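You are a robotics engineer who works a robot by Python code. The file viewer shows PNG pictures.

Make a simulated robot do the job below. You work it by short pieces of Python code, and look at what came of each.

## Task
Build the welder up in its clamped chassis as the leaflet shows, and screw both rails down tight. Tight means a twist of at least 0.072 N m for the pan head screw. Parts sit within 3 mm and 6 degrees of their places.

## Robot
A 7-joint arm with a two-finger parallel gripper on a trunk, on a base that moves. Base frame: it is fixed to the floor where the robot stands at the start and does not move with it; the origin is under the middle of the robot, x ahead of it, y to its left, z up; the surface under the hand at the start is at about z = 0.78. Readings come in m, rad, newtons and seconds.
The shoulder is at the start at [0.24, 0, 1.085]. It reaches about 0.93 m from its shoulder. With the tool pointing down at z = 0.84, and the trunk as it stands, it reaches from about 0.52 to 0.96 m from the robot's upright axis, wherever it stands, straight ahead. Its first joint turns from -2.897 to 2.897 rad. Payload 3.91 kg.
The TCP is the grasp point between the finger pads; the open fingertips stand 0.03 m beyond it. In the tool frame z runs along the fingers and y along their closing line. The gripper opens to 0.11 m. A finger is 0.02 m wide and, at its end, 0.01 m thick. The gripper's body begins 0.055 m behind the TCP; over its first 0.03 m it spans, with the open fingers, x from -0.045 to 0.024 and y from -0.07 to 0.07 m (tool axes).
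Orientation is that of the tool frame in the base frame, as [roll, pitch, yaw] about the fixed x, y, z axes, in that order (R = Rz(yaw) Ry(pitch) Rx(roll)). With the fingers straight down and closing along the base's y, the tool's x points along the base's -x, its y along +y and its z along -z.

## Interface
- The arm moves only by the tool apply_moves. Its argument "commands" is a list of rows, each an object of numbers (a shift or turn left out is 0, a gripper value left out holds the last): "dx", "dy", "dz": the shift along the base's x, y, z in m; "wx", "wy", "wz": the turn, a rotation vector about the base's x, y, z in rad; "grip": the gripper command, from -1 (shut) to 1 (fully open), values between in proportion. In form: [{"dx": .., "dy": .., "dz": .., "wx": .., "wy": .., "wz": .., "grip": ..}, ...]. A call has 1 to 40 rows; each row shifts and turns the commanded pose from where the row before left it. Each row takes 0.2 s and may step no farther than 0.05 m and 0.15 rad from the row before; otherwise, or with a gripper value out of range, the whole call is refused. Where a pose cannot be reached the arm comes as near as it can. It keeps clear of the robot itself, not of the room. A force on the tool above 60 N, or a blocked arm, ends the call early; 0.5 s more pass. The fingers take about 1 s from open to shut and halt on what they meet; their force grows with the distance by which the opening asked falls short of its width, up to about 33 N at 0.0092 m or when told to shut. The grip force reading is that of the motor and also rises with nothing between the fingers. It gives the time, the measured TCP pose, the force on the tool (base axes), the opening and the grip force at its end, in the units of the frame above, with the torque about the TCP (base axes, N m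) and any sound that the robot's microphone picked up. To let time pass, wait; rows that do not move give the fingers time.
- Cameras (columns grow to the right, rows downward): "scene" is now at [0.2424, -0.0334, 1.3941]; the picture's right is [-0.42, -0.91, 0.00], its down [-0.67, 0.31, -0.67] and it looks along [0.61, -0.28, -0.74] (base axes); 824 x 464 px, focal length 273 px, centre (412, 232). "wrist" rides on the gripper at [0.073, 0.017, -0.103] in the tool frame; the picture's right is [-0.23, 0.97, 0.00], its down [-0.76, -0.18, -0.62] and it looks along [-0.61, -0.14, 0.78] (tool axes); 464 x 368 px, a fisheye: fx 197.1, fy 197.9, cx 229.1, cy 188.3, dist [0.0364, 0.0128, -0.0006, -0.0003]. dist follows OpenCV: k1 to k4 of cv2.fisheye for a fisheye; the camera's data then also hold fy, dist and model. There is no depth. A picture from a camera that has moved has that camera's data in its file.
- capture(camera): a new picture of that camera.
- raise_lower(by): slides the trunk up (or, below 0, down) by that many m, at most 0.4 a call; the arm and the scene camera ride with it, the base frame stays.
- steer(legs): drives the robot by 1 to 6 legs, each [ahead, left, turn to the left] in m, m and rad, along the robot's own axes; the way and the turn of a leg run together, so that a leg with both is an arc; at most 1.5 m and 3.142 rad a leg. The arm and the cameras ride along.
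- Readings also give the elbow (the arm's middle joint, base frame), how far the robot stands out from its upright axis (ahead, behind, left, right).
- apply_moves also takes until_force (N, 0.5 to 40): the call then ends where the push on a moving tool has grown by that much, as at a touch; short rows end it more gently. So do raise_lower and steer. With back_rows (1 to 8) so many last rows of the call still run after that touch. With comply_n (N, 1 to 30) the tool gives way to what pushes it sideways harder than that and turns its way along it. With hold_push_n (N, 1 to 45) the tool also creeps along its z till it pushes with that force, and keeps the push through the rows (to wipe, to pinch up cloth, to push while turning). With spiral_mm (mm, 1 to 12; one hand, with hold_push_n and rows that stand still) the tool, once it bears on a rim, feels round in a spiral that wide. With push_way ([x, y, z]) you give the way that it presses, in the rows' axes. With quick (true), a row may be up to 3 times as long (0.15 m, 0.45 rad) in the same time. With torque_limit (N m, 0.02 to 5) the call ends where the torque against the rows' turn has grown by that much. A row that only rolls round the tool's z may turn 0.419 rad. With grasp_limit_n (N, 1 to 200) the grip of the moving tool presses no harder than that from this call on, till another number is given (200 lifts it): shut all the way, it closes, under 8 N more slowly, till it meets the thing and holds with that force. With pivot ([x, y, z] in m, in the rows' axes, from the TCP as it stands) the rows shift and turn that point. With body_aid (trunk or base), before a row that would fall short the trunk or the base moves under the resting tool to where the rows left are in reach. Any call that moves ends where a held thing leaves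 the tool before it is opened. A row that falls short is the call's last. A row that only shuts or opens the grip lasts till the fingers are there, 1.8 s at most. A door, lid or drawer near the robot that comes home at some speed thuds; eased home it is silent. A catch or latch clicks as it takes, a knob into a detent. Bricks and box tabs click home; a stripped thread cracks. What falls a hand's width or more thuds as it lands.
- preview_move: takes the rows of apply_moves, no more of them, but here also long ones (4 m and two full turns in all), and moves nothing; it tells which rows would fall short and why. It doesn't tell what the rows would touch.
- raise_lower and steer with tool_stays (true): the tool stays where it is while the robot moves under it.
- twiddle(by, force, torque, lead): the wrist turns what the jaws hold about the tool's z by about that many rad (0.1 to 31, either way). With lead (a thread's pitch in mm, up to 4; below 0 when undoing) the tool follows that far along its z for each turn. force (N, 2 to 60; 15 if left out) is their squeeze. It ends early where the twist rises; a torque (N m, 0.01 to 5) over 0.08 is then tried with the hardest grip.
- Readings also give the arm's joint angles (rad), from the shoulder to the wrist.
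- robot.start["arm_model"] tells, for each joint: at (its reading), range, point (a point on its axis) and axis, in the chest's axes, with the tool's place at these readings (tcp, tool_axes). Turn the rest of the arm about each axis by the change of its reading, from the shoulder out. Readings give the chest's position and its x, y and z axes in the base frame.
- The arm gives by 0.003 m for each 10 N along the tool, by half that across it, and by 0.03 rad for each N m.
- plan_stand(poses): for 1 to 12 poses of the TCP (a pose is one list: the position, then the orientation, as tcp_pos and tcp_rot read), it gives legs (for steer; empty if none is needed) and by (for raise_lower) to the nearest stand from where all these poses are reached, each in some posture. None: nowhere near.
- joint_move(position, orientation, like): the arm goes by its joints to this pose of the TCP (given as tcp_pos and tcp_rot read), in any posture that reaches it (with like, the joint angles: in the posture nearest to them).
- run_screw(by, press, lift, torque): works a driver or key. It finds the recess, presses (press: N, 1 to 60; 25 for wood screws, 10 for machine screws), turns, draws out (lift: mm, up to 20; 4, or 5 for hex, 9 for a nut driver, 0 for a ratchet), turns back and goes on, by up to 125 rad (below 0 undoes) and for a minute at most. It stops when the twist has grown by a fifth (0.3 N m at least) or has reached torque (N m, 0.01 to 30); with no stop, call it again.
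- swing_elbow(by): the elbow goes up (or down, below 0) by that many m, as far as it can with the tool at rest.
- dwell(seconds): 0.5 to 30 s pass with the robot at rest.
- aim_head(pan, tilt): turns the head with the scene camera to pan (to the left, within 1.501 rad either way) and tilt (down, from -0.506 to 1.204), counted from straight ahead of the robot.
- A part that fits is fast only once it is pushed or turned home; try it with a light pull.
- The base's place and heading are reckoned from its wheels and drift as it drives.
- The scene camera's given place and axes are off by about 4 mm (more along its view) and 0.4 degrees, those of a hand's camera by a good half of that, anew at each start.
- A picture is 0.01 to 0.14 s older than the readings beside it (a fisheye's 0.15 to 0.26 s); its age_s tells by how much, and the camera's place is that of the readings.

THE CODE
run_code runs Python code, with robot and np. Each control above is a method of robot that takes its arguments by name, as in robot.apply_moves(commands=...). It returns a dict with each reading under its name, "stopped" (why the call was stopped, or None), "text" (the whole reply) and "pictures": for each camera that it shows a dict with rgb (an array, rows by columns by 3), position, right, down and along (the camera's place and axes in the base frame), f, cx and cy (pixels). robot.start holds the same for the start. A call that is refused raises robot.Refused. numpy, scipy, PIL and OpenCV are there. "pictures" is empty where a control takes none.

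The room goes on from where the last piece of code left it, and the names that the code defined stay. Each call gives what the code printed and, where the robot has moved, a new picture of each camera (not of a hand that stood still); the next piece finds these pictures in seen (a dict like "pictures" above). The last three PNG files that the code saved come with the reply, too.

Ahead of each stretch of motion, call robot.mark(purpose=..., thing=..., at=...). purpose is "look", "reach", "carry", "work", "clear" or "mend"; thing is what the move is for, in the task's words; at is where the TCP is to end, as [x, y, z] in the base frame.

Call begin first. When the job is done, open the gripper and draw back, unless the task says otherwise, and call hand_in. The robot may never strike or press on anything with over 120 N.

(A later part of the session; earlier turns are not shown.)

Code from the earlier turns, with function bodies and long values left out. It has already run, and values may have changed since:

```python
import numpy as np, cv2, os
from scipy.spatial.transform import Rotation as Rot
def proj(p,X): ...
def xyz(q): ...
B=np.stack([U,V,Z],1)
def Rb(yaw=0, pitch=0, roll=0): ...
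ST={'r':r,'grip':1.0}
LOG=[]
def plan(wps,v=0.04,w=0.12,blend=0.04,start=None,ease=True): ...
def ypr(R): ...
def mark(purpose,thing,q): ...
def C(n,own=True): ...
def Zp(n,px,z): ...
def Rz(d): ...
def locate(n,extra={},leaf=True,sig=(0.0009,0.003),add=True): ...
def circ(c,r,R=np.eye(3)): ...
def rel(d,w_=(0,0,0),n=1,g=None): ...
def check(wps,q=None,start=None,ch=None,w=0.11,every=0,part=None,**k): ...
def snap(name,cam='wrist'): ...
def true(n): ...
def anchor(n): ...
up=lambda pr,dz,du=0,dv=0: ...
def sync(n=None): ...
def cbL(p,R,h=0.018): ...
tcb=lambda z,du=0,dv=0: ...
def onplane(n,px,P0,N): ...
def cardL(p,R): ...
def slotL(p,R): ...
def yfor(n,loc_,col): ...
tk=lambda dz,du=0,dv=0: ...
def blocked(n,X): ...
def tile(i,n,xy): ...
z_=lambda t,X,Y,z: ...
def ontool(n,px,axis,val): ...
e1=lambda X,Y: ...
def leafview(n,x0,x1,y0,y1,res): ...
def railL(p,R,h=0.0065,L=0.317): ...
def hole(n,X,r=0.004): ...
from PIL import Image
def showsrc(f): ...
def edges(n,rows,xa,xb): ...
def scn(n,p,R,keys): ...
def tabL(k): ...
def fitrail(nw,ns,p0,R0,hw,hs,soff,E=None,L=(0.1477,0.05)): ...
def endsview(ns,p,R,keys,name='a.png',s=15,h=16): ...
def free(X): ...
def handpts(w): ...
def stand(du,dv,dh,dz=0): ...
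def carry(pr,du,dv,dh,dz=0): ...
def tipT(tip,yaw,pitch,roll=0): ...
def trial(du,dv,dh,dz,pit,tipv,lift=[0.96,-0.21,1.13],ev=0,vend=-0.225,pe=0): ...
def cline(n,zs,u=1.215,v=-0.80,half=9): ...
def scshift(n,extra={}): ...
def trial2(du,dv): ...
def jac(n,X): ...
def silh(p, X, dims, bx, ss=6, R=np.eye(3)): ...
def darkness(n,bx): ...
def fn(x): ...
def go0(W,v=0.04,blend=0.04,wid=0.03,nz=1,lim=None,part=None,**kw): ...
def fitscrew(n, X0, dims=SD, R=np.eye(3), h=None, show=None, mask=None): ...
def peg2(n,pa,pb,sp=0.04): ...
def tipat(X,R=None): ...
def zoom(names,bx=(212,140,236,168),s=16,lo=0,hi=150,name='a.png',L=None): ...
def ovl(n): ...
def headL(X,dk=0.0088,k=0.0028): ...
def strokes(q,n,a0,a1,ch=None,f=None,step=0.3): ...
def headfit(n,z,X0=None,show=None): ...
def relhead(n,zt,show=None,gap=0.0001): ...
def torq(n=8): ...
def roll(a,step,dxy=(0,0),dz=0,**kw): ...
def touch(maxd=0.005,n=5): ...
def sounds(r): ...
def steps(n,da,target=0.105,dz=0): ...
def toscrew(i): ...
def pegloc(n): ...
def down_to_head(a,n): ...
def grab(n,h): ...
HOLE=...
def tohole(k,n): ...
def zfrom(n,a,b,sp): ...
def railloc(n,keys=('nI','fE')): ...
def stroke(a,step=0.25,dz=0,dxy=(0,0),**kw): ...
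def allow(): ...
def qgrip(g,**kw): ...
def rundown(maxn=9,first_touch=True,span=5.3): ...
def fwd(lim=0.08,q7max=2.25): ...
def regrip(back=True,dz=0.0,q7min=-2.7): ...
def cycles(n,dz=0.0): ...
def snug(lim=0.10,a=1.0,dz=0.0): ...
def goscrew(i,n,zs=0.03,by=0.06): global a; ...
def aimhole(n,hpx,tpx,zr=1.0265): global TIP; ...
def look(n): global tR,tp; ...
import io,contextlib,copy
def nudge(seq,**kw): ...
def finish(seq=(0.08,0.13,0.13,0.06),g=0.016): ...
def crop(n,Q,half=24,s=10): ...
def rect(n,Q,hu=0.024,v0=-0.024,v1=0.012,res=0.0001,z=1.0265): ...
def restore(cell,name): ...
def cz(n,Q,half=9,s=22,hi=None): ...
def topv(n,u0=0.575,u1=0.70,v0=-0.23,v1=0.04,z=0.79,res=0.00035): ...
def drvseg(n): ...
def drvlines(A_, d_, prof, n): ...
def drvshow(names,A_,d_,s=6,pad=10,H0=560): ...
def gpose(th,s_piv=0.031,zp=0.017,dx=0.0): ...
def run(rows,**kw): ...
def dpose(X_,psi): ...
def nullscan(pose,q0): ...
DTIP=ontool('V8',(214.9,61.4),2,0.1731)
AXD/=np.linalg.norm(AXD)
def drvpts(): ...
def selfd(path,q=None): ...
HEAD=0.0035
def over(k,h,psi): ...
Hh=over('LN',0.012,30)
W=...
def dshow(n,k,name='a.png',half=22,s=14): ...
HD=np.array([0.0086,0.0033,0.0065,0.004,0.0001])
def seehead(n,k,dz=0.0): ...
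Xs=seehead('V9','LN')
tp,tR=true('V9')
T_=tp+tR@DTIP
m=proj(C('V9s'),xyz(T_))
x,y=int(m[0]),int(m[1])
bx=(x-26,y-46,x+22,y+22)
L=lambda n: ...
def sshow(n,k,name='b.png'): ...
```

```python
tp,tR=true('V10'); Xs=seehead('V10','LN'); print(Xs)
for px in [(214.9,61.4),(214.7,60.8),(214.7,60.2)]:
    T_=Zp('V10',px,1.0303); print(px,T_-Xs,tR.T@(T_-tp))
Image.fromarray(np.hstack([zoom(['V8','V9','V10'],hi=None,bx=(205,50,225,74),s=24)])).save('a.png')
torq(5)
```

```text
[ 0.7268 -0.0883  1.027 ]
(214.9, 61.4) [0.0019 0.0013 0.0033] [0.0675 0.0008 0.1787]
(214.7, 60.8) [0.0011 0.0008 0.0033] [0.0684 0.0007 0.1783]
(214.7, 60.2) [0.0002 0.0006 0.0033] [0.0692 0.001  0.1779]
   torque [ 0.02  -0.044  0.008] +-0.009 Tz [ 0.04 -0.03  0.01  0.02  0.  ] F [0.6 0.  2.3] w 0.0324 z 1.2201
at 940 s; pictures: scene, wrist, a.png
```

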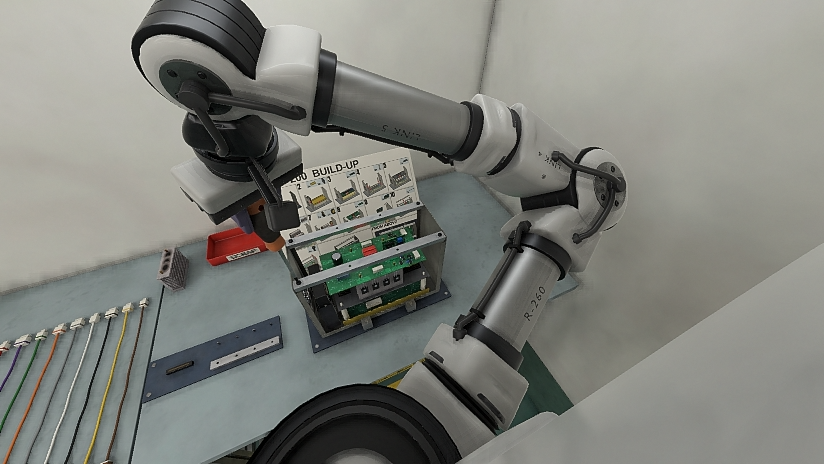

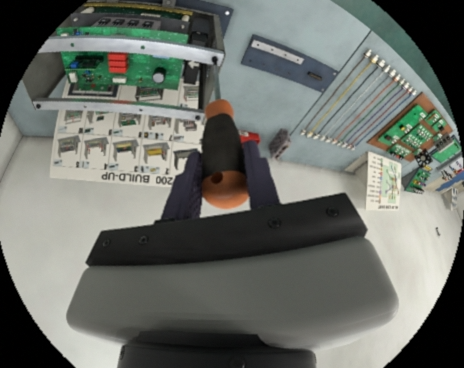

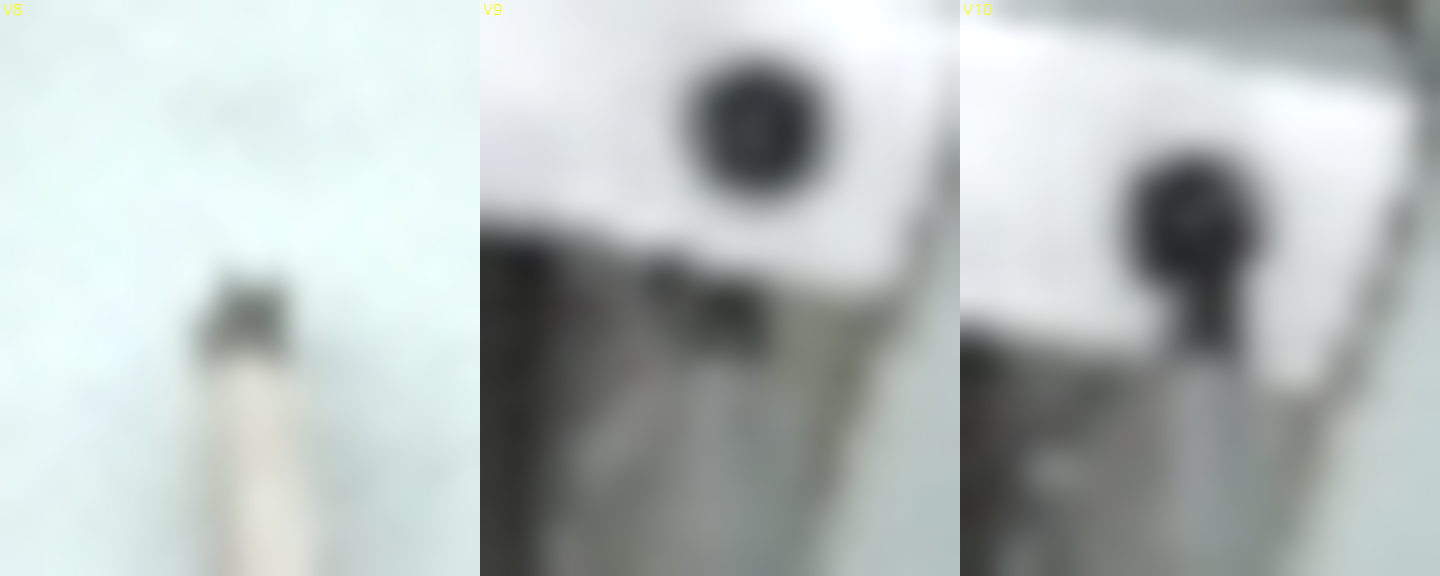

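```python
DTIP=np.array([0.0675,0.0008,0.1787]); AXD=DTIP-np.array([-0.0146,0,-0.0097]); AXD/=np.linalg.norm(AXD)
HOLE['LN']=np.array([0.7265,-0.0885,1.027]); HEAD=0.0033
mark("work","pan head screw",over('LN',-0.002,30)[0])
r=run(rel([-0.0006,-0.0004,0.002])+rel([-0.0013,-0.0009,0.0003]))
r=run(rel([0,0,-0.007],n=7),until_force=4.0); ST['cmd']=None
sync('V11'); snap('V11s','scene'); locate('V11',add=False)
dshow('V11','LN'); sshow('V11','LN')
```

```text
t 941.1 tcp [ 0.7149 -0.0941  1.2197] ypr [29.73 23.66 -0.49] F [ 0.  -0.4 -1.1] T [ 0.01  0.01 -0.02] w 0.0324 ff 33.0 stop None
   q [1.199, 1.77, -0.81, 2.309, -1.176, 1.66, -2.388] elbow [ 0.5459 -0.4486  1.2584] trunk [-0.675, 0.007]
   >> joints allow a turn about the tool's z of: [1.396, -0.698]
   >> stops so far: 1
t 943.0 tcp [ 0.7157 -0.0922  1.2179] ypr [29.62 23.78 -0.44] F [0.5 0.3 0.7] T [ 0.05 -0.    0.01] w 0.0324 ff 33.0 stop stopped in row 7: the force on the tool changed by as much as was asked; the commanded pose now lies on the row's line, as far along as the tool got
   q [1.199, 1.765, -0.813, 2.316, -1.182, 1.656, -2.384] elbow [ 0.5493 -0.4461  1.2573] trunk [-0.676, 0.007]
   >> joints allow a turn about the tool's z of: [1.571, -0.698]
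   >> stops so far: 1
   >> stopped in row 7: the force on the tool changed by as much as was asked; the commanded pose now lies on the row's line, as far along as the tool got
V11 leaf 54 rms 0.23 {}
   tool [ 0.7164 -0.0922  1.2192] [29.64 24.04 -0.48] corr mm [-1.6  1.8  0.1] deg [-0.04 -0.16 -0.22] 
box (192, 33, 236, 83) tip px [214.9243  61.4024] tip-head [-0.0001  0.0012 -0.0018] axis [ 0.0093  0.001  -1.    ]
at 943 s; pictures: scene, wrist, a.png, b.png
```

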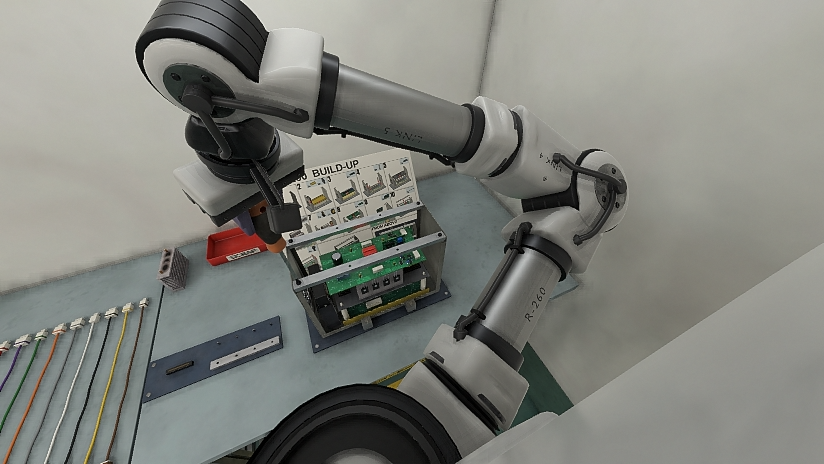

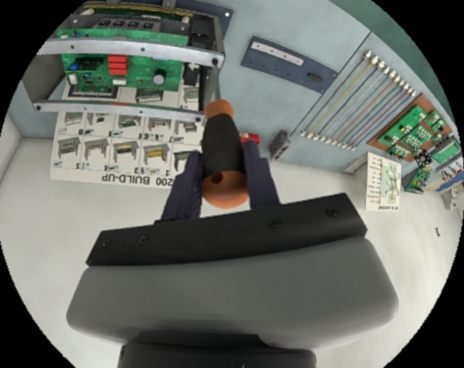

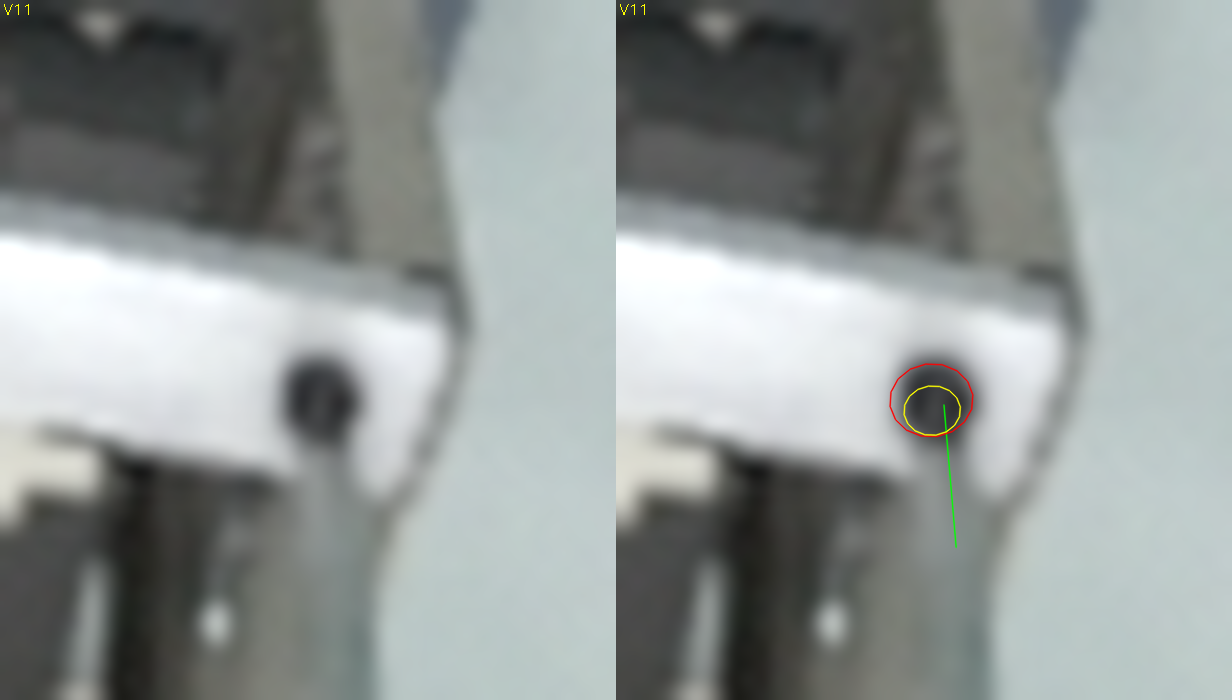

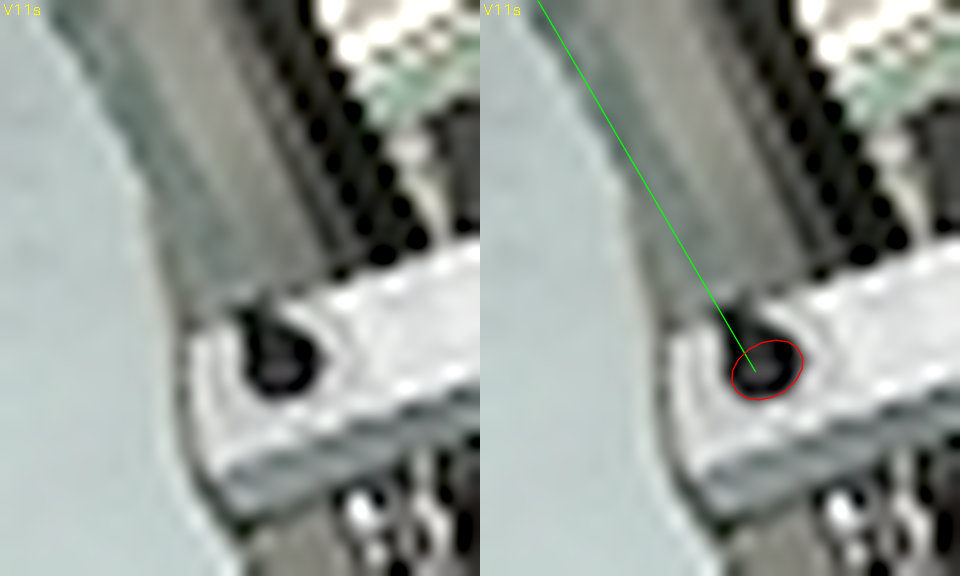

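```python
anchor('V11'); tp,tR=ST['cmd']
PV=np.array([-0.003,0,0.017]); pw=tp+tR@PV
R1=Rb(30)
rv=Rot.from_matrix(R1@tR.T).as_rotvec(); print(np.degrees(rv))
fr=np.cumsum([0.04,0.08,0.12,0.14,0.14,0.14,0.14,0.12,0.08]); rows=[]; pp,rp=tp,np.eye(3); f0=0
for f_ in fr:
    Rr=Rot.from_rotvec(rv*f_).as_matrix()@tR; p_=pw-Rr@PV; dp=B@(p_-pp); dw=B@(rv*(f_-f0))
    rows.append(dict(dx=float(dp[0]),dy=float(dp[1]),dz=float(dp[2]),wx=float(dw[0]),wy=float(dw[1]),wz=float(dw[2]))); pp=p_; f0=f_
print(robot.preview_move(commands=rows)['text'])
r=run([dict(dx=0.0)]*2+rows+[dict(dx=0.0)]*2,hold_push_n=7.0,push_way=[0,0,-1.0]); ST['cmd']=None
sync('V12'); snap('V12s','scene')
try: locate('V12',add=False)
except Exception as e: print(e)
tp,tR=true('V12'); print('screw in tool',tR.T@(HOLE['LN']+[0,0,0.0015]-tp))
Image.fromarray(zoom(['V12'],hi=None,bx=(185,80,265,220),s=6)).save('a.png')
Image.fromarray(zoom(['V11s','V12s'],hi=None,bx=(225,180,325,300),s=6)).save('b.png')
```

```text
[-11.5443  21.0895   0.4507]
every row is in reach
t 945.7 tcp [ 0.7228 -0.0906  1.2185] ypr [30.3   0.69  0.03] F [2.2 0.3 6.7] T [ 0.16 -0.46 -0.02] w 0.0313 ff 28.9 stop None
   q [1.04, 1.906, -0.983, 2.077, -0.976, 1.868, -2.424] elbow [ 0.5891 -0.4048  1.2997] trunk [-0.676, 0.007]
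   >> mean force: [2.5, 0.05, 5.23]
   >> joints allow a turn about the tool's z of: [1.047, -0.524]
   >> stops so far: 1
V12 leaf 16 rms 0.11 {}
   tool [ 0.7242 -0.0893  1.2199] [30.36  0.96 -0.11] corr mm [-0.7  3.3 -0. ] deg [ 0.23 -0.29 -0.08] 
screw in tool [ 0.0008 -0.0001  0.1915]
at 946 s; pictures: scene, wrist, a.png, b.png
```

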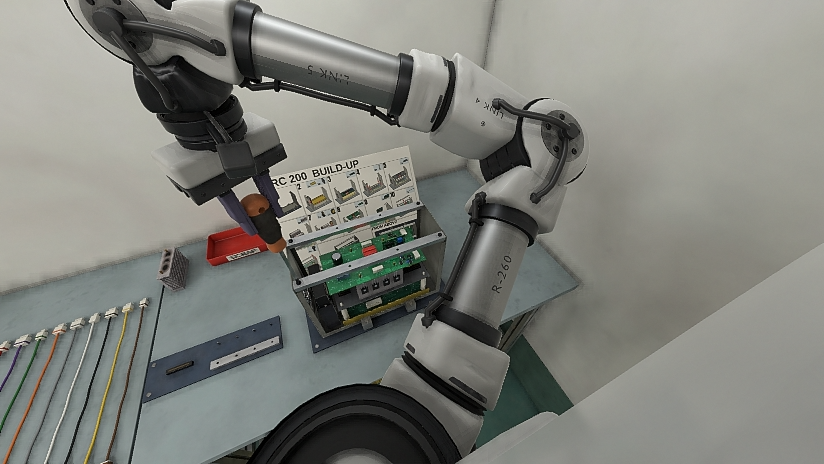

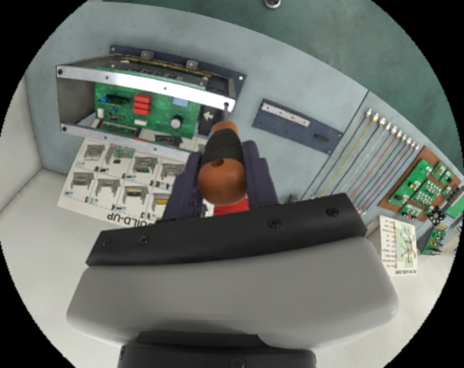

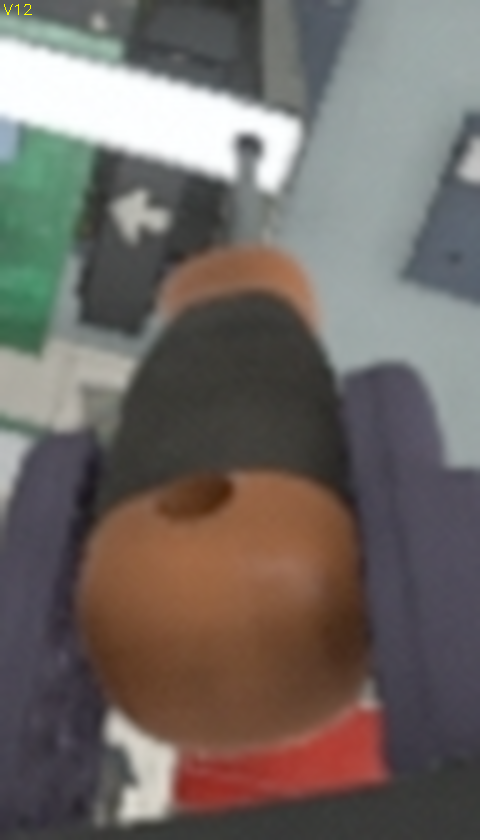

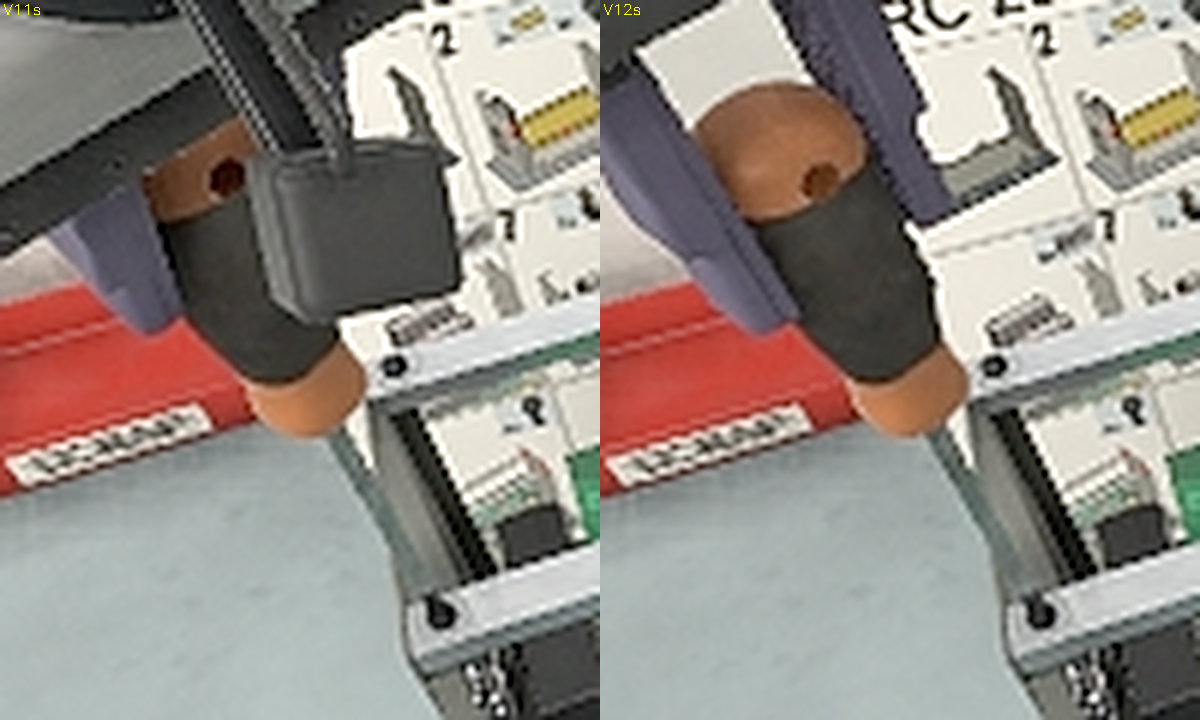

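```python
for a_ in (1.0,1.5,2.0,3.0,4.4):
    n_=int(a_/0.2+0.5); print(a_,robot.preview_move(commands=[dict(wz=-a_/n_)]*n_)['text'])
print(ST['r']['text'])
```

```text
1.0 every row is in reach
1.5 every row is in reach
2.0 every row is in reach
3.0 every row is in reach
4.4 every row is in reach
time: 945.7
tcp_pos: [0.7082, -0.1799, 1.2197]
tcp_rot: [3.141, 0.012, -2.732]
contact_force: [2.2, 0.0, 6.7]
mean force: [2.5, 0.05, 5.23]
wrist_torque: [0.1, -0.48, -0.02]
grip_width: 0.0313
finger_force: 28.9
joint angles: [1.04, 1.906, -0.983, 2.077, -0.976, 1.868, -2.424]
elbow: [0.5355, -0.4735, 1.2997]
joints allow a turn about the tool's z of: [1.047, -0.524]
trunk travel left (down, up): [-0.676, 0.007]
robot x, y, heading: [0.132, -0.1552, -0.103]
stands out: [0.623, 0.34, 0.34, 0.34]
chest position: [0.2712, -0.1709, 1.162]
chest axes: [[0.9945, -0.1045, 0.0005], [0.1045, 0.9945, 0.0001], [-0.0005, 0.0, 1.0]]
head pan, tilt: [-0.431, 0.834]
stops so far: 1
at 946 s; pictures: scene, wrist
```

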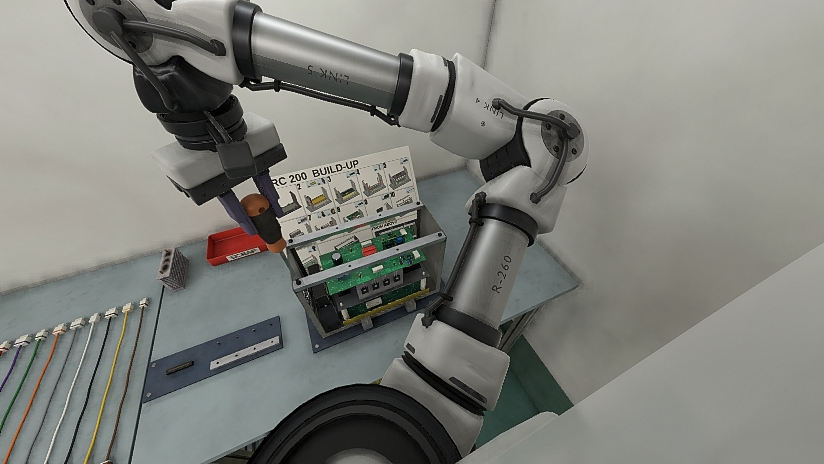

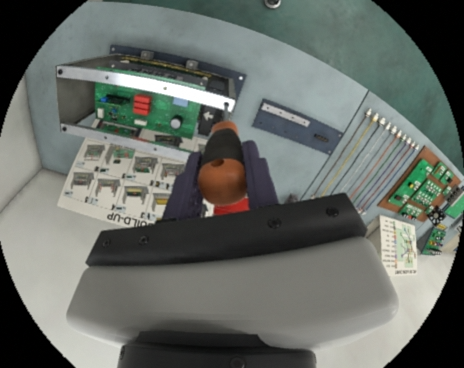

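```python
ax=rv/np.linalg.norm(rv)
w1_=np.degrees(ax*np.radians(1.4))
r=run(rel([0,0,0],w1_,n=2,g=-1.0)+rel([0,0,0],g=-1.0)+rel([0,0,0],-w1_,n=2,g=-1.0)+rel([0,0,0],n=2,g=-1.0)); ST['cmd']=None
sync('V13')
try: locate('V13',add=False)
except Exception as e: print(e)
tp,tR=true('V13'); print('screw in tool',tR.T@(HOLE['LN']+[0,0,0.0015]-tp))
Image.fromarray(zoom(['V12','V13'],hi=None,bx=(205,88,245,128),s=14)).save('a.png')
```

```text
t 947.3 tcp [ 0.7203 -0.0903  1.2185] ypr [30.13 -0.4  -0.03] F [0.3 0.  7.6] T [-0.02 -0.    0.  ] w 0.0313 ff 28.6 stop None
   q [1.035, 1.909, -0.988, 2.073, -0.963, 1.876, -2.421] elbow [ 0.591  -0.4009  1.3007] trunk [-0.676, 0.007]
   >> mean force: [-0.38, -0.2, 7.0]
   >> joints allow a turn about the tool's z of: [1.047, -0.524]
   >> stops so far: 1
V13 leaf 15 rms 0.09 {}
   tool [ 0.7212 -0.0895  1.2194] [30.3  -0.25 -0.07] corr mm [-1.5  2.7 -0.7] deg [ 0.08 -0.08 -0.03] 
screw in tool [-0.0059 -0.0016  0.1909]
at 947 s; pictures: scene, wrist, a.png
```

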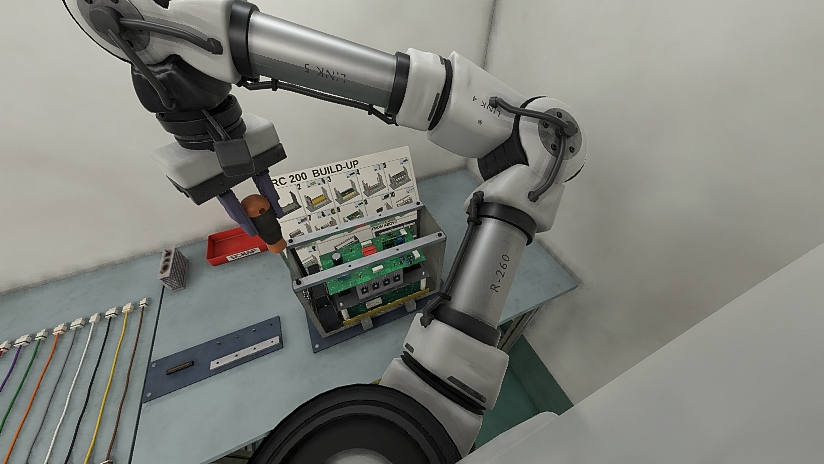

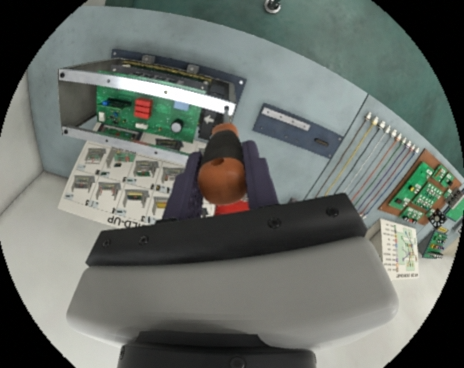

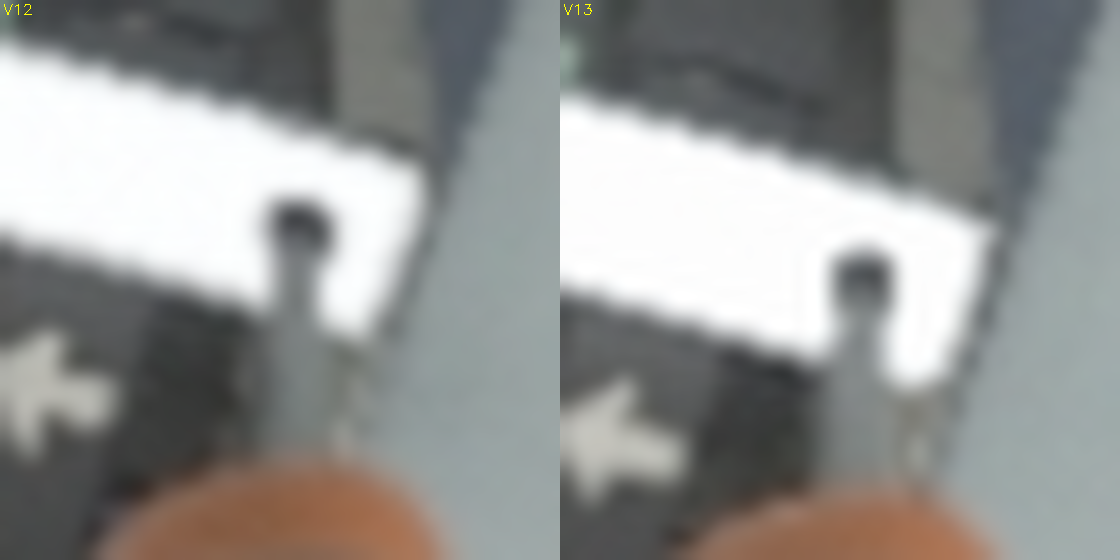

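```python
DTIP=np.array([-0.0059,-0.0016,0.191])
def toolR(): return Rot.from_euler('xyz',ST['r']['tcp_rot']).as_matrix()
def dturn(a_,step=0.08,lim=None,push=10.0,dz=0.0,head=True):
    s=np.sign(a_); a_=abs(a_); hd=[step*0.35,step*0.7] if head and a_>3*step else []
    rest=a_-2*sum(hd); n_=int(np.ceil(rest/step-1e-9)); seq=hd+[rest/n_]*n_+hd[::-1]; assert len(seq)<=40
    kw=dict(pivot=[float(x) for x in toolR()@DTIP])
    if lim: kw['torque_limit']=lim
    if push: kw.update(hold_push_n=push,push_way=[0,0,-1.0])
    q7=ST['r']['tcp_rot'][2]; z0=ST['r']['tcp_pos'][2]
    r=robot.apply_moves(commands=[dict(wz=-s*x,dz=dz*x/a_) for x in seq],**kw); ST['r']=r; ST['cmd']=None; LOG.append({k:v for k,v in r.items() if k!='pictures'})
    got=(q7-r['tcp_rot'][2]-s*a_/2+np.pi)%(2*np.pi)-np.pi+s*a_/2
    print('   turned %.2f'%got,'t',r['time'],'dz %.4f'%(r['tcp_pos'][2]-z0),'F',r['contact_force'],'T',r['wrist_torque'],'w',r['grip_width'],'ff',r['finger_force'],'q',np.round(r['joint angles'],2),sounds(r),r['stopped']); return r,got
r,got=dturn(2.4,0.08,lim=0.11)
sync('V14'); snap('V14s','scene')
try: locate('V14',add=False); tp,tR=true('V14'); print('screw in tool',tR.T@(HOLE['LN']+[0,0,0.0015]-tp))
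except Exception as e: print(e)
Image.fromarray(zoom(['V13','V14'],hi=None,bx=(205,88,245,128),s=14)).save('a.png')
```

```text
turned 1.04 t 950.9 dz 0.0000 F [-1.2, -0.3, -1.1] T [0.0, 0.01, -0.02] w 0.0313 ff 27.9 q [ 1.15  2.12 -1.08  2.07 -0.85  1.69 -1.52] [] stopped in row 16: the torque grew by the amount asked; the commanded pose is now the measured one
V14 leaf 9 rms 0.13 {}
   tool [ 0.7239 -0.0855  1.2194] [-29.62  -0.08  -0.49] corr mm [-0.6  0.6 -0. ] deg [-0.17 -0.32 -0.35] 
screw in tool [-0.004   0.0003  0.1909]
at 951 s; pictures: scene, wrist, a.png
```

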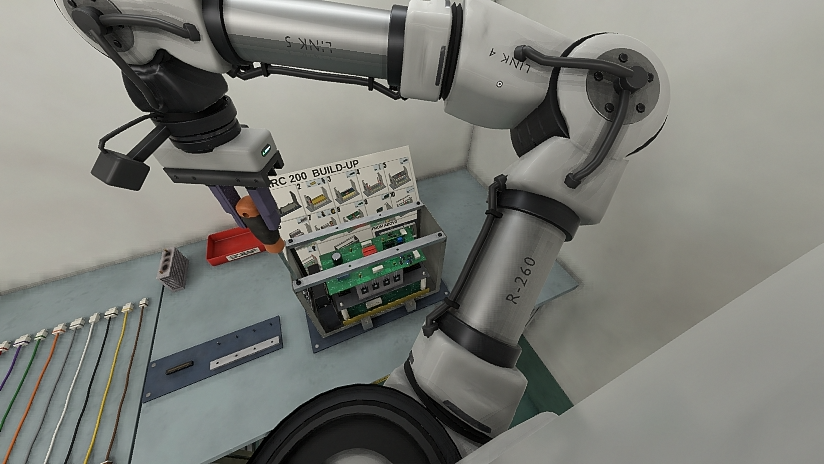

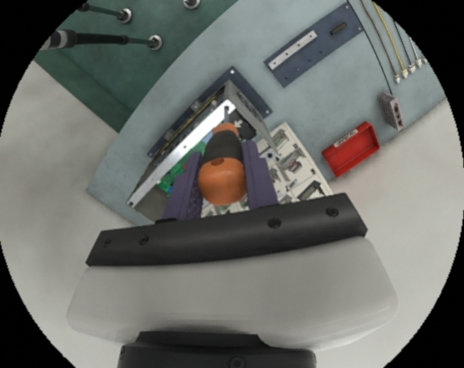

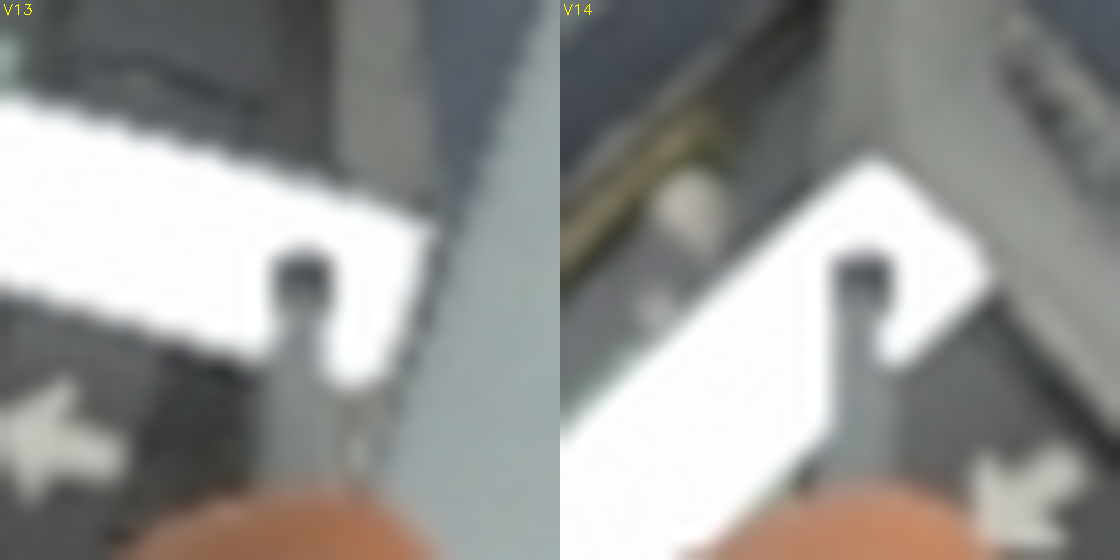

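```python
def dhold(a_,step=0.03,push=10.0,pre=2,post=2,lim=None):
    n_=max(1,int(np.ceil(abs(a_)/step-1e-9)))
    kw=dict(pivot=[float(x) for x in toolR()@DTIP],hold_push_n=push,push_way=[0,0,-1.0])
    if lim: kw['torque_limit']=lim
    y0=ST['r']['tcp_rot'][2]; z0=ST['r']['tcp_pos'][2]
    r=robot.apply_moves(commands=[dict(dx=0.0)]*pre+[dict(wz=-a_/n_)]*n_+[dict(dx=0.0)]*post,**kw); ST['r']=r; ST['cmd']=None; LOG.append({k:v for k,v in r.items() if k!='pictures'})
    print('   turned %.3f'%((y0-r['tcp_rot'][2]+np.pi)%(2*np.pi)-np.pi),'t',r['time'],'dz %.4f'%(r['tcp_pos'][2]-z0),'F',r['contact_force'],'T',r['wrist_torque'],'w',r['grip_width'],'ff',r['finger_force'],sounds(r),r['stopped']); return r
r=dhold(0.09,post=0)
torq(3)
```

```text
turned 0.083 t 952.4 dz -0.0016 F [-1.1, 0.4, 10.1] T [0.01, 0.12, 0.14] w 0.0313 ff 28.8 [] None
   torque [0.057 0.05  0.167] +-0.012 Tz [0.17 0.19 0.14] F [-0.3  0.4  9.5] w 0.0313 z 1.2181
at 953 s; pictures: scene, wrist
```

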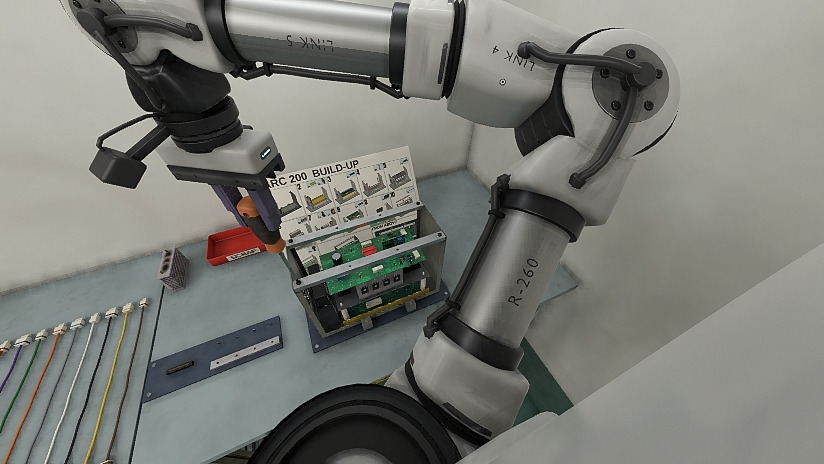

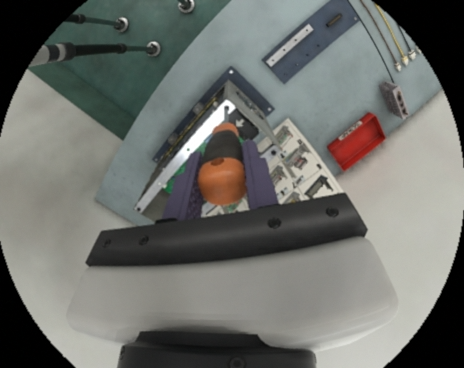

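```python
sync('V15'); locate('V15',add=False)
for n in ('V13','V14','V15'): print(ontool(n,(226.1,107.7),2,0.191))
DTIP=ontool('V15',(226.1,107.7),2,0.191); AXD=np.array([0,0,1.]); 
def dpose(X_,psi): R1=Rb(psi); return np.array(X_)-R1@DTIP,R1
def todrv(k,psi,n,h=0.008,unwind=0.04):
    tp,tR=ST['cmd']; Hh=over(k,h,psi); mark("carry","screwdriver",over(k,-0.002,psi)[0])
    R_u=Rz(np.degrees(unwind))@tR; p_u=tp+tR@DTIP-R_u@DTIP+[0,0,0.004]
    r1,p1=plan([(p_u,R_u)],0.01,0.1,0.002,start=ST['cmd'],ease=False)
    W=[(p_u+[0,0,0.028],R_u),up(Hh,0.022),Hh]
    bf=io.StringIO()
    with contextlib.redirect_stdout(bf): check(W,start=p1[-1],w=0.032,part=drvpts(),blend=0.05,v=0.036)
    s=bf.getvalue(); print(s.strip()); mins=eval(s[s.index('{'):s.index('}')+1]); assert mins['part']>0.004 and float(s.split('maxerr')[1].split()[0])<0.002
    r2,p2=plan(W,0.036,0.14,0.05,start=p1[-1]); rows=r1+r2+[dict(dx=0.0)]*2
    pv=robot.preview_move(commands=rows)['text']; assert 'every row' in pv,pv
    r=run(rows); ST['cmd']=p2[-1]; return dlook(k,n)
def dlook(k,n,fit=True):
    sync(n); snap(n+'s','scene')
    try: locate(n,add=False)
    except Exception as e: print(e)
    tp,tR=true(n); T_=tp+tR@DTIP
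    if fit: Xs=seehead(n,k); print('screw',Xs,Xs-HOLE[k]); HOLE[k]=Xs
    dshow(n,k,half=16,s=18); return T_-HOLE[k]-[0,0,HEAD]
anchor('V15'); ST['cmd']=(ST['cmd'][0]-[0,0,0.0025],ST['cmd'][1])   # the aim lies 2.5 mm deeper than the hand while it presses
e=todrv('RN',-25,'V16',h=0.012)
```

```text
V15 leaf 6 rms 0.10 {}
   tool [ 0.7237 -0.0861  1.218 ] [-34.25  -0.22   0.02] corr mm [-0.3  2.2 -0.4] deg [ 0.   -0.3  -0.07] 
[-0.0043 -0.001   0.191 ]
[-0.0043 -0.001   0.191 ]
[-0.0043 -0.001   0.191 ]
rows 12 min {'up': 0.272, 'fore': 0.275, 'wrist': 0.365, 'fing': 0.168, 'body': 0.253, 'cam': 0.296, 'part': 0.007} maxerr 0.0000 qend [ 1.68  1.96 -1.11  1.82 -1.06  1.88 -2.37] el [ 0.391 -0.463  1.312]
t 956.3 tcp [ 0.7204 -0.3794  1.2327] ypr [-25.34  -0.17  -0.49] F [ 0.6 -0.5 -1.9] T [ 0.01 -0.01 -0.02] w 0.0313 ff 28.3 stop None
   q [1.672, 1.958, -1.11, 1.82, -1.063, 1.887, -2.365] elbow [ 0.3975 -0.4638  1.3117] trunk [-0.676, 0.007]
   >> mean force: [0.16, 0.25, -1.24]
   >> joints allow a turn about the tool's z of: [0.0, -0.698]
   >> stops so far: 1
V16 leaf 60 rms 0.10 {}
   tool [ 0.7206 -0.3805  1.2335] [-25.28   0.03  -0.46] corr mm [-2.1  1.9 -0.2] deg [ 0.06 -0.16 -0.16] ('true-aim mm', array([0.2, 1. , 0.4]), array([-0.43,  0.17, -0.28]))
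screw [ 0.7245 -0.3841  1.0268] [0.0007 0.0002 0.    ]
box (210, 85, 242, 123) tip px [226.1091 107.7283] tip-head [-0.001  -0.0006  0.0125] axis [-0.0029 -0.0075 -1.    ]
at 956 s; pictures: scene, wrist, a.png
```

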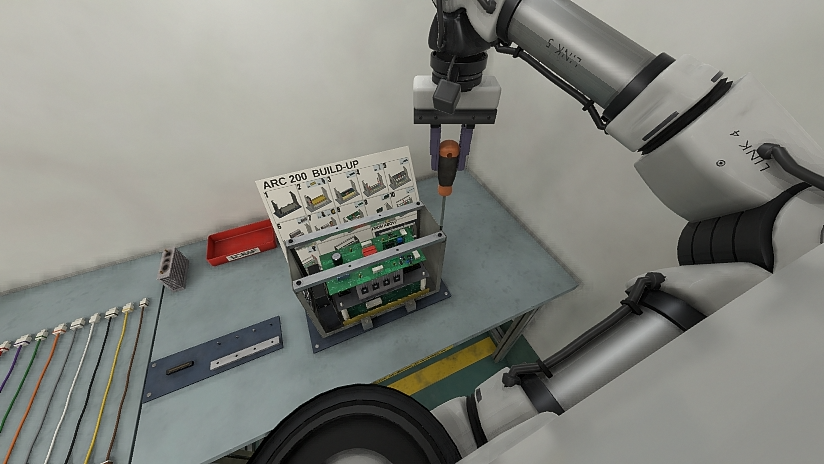

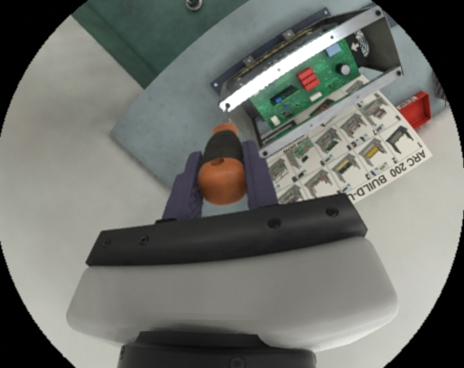

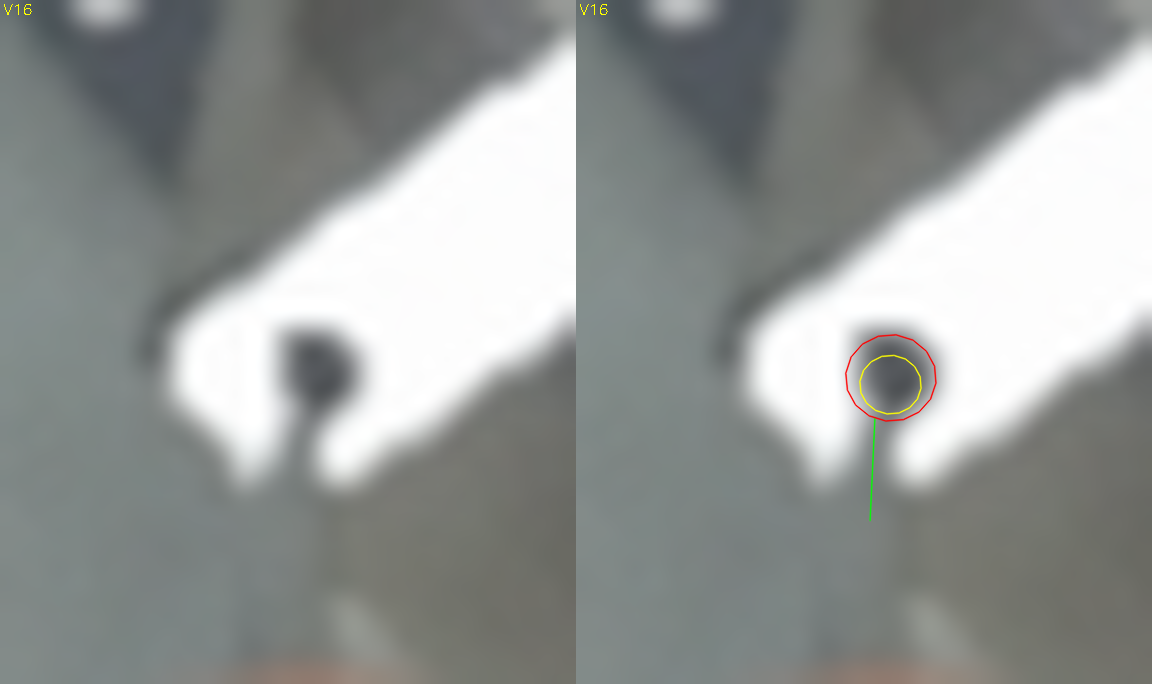

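```python
HOLE['RN']=np.array([0.7239,-0.3839,1.0268])
def dinsert(k,n,e):
    mark("work","pan head screw",over(k,-0.002,ypr(ST['cmd'][1])[0] if ST['cmd'] else -25)[0])
    h=e[2]
    r=run(rel([-e[0],-e[1],-(h-0.004)],n=2)+rel([0,0,-0.0095],n=7),until_force=4.0); ST['cmd']=None
    return dlook(k,n,fit=False)
e=dinsert('RN','V17',np.array([-0.0004,-0.0007,0.0125]))
print(robot.preview_move(commands=[dict(wz=-0.1)]*26)['text'])
```

```text
t 958.5 tcp [ 0.7199 -0.379   1.2179] ypr [-25.34  -0.06  -0.44] F [-0.8  0.7  0.8] T [0.02 0.02 0.02] w 0.0313 ff 28.0 stop stopped in row 8: the force on the tool changed by as much as was asked; the commanded pose now lies on the row's line, as far along as the tool got
   q [1.679, 1.937, -1.122, 1.852, -1.079, 1.869, -2.354] elbow [ 0.3938 -0.4657  1.304 ] trunk [-0.676, 0.006]
   >> joints allow a turn about the tool's z of: [0.0, -0.698]
   >> stops so far: 1
   >> stopped in row 8: the force on the tool changed by as much as was asked; the commanded pose now lies on the row's line, as far along as the tool got
V17 leaf 62 rms 0.13 {}
   tool [ 0.7195 -0.3792  1.2188] [-25.35   0.2   -0.28] corr mm [-2.3  1.9 -0.5] deg [ 0.12 -0.1  -0.23] 
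box (210, 85, 242, 123) tip px [226.1091 107.7283] tip-head [-0.0007  0.0009 -0.0022] axis [ 0.001  -0.0059 -1.    ]
every row is in reach
at 958 s; pictures: scene, wrist, a.png
```

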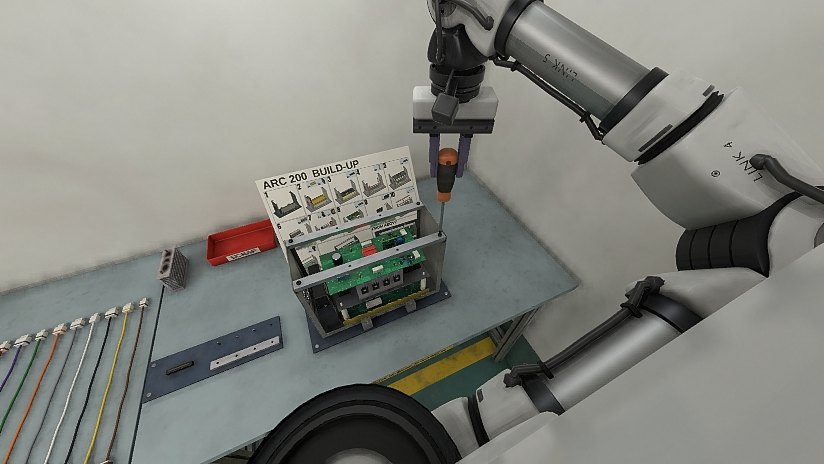

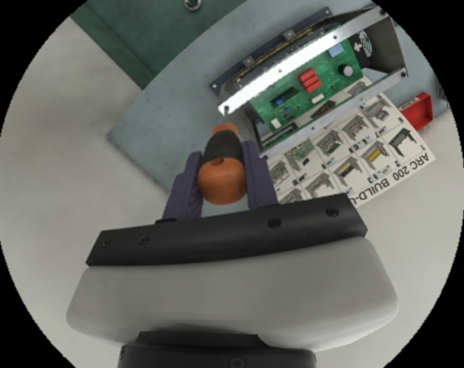

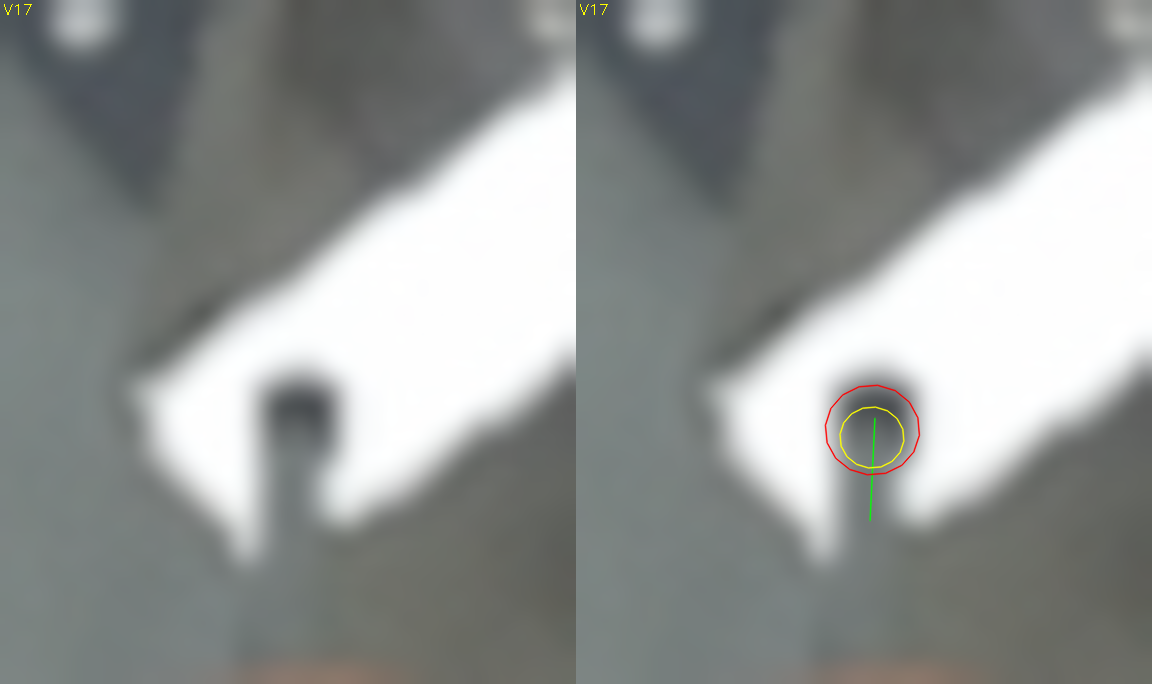

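```python
r,got=dturn(2.6,0.08,lim=0.11)
if r['stopped'] and 'torque' in r['stopped']:
    r=dhold(0.08,post=0); torq(3)
sync('V18')
Image.fromarray(zoom(['V17','V18'],hi=None,bx=(205,88,245,128),s=14)).save('a.png')
```

```text
turned 0.82 t 961.5 dz -0.0013 F [0.3, 0.1, 0.9] T [0.05, 0.0, 0.0] w 0.0313 ff 28.8 q [ 1.68  1.97 -1.15  1.84 -1.05  1.84 -1.55] [] stopped in row 13: the torque grew by the amount asked; the commanded pose is now the measured one
   turned 0.075 t 963.0 dz 0.0011 F [-1.6, 0.8, 8.8] T [-0.01, 0.09, 0.11] w 0.0313 ff 28.2 [] None
   torque [0.027 0.123 0.11 ] +-0.012 Tz [0.16 0.06 0.11] F [-0.7  0.8  9.3] w 0.0313 z 1.2189
at 964 s; pictures: scene, wrist, a.png
```

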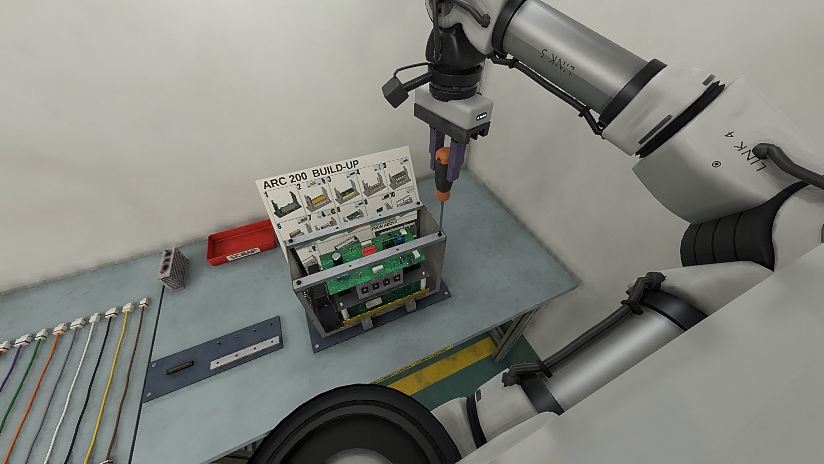

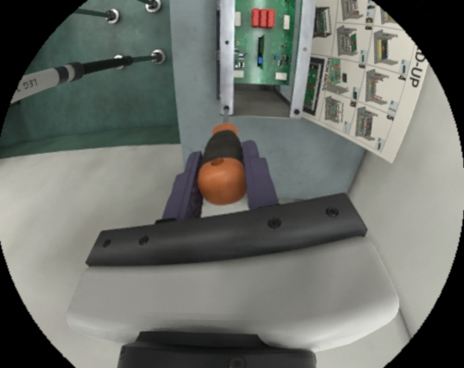

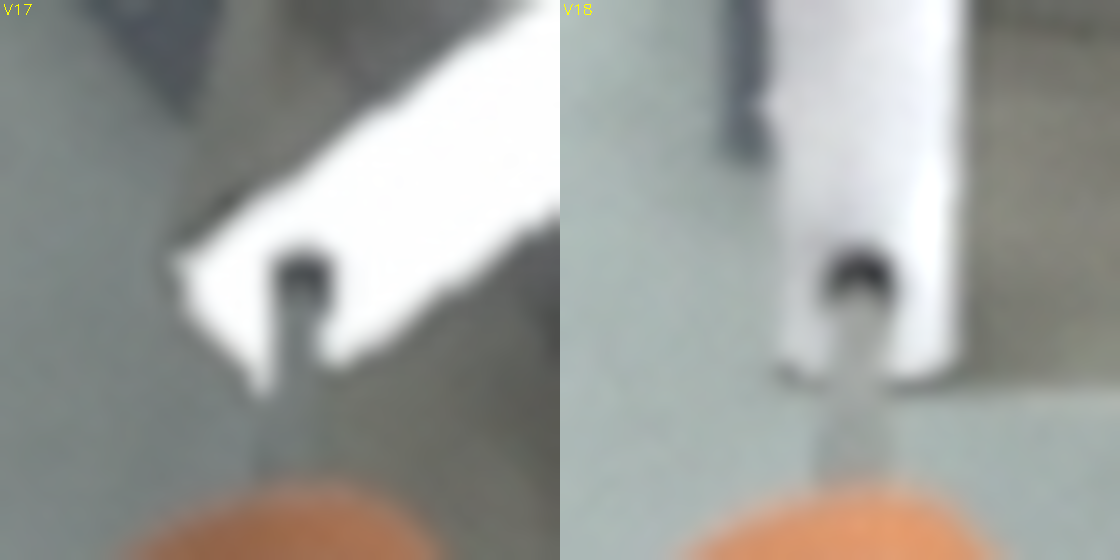

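```python
r=dhold(0.04,step=0.02,pre=0,post=0); torq(4)
```

```text
turned 0.036 t 964.7 dz -0.0005 F [-0.4, -0.1, 9.6] T [0.05, 0.1, 0.14] w 0.0313 ff 28.2 [] None
   torque [0.04  0.1   0.112] +-0.010 Tz [0.1  0.1  0.12 0.13] F [-0.6  0.3  8.8] w 0.0313 z 1.2184
at 966 s; pictures: scene, wrist
```

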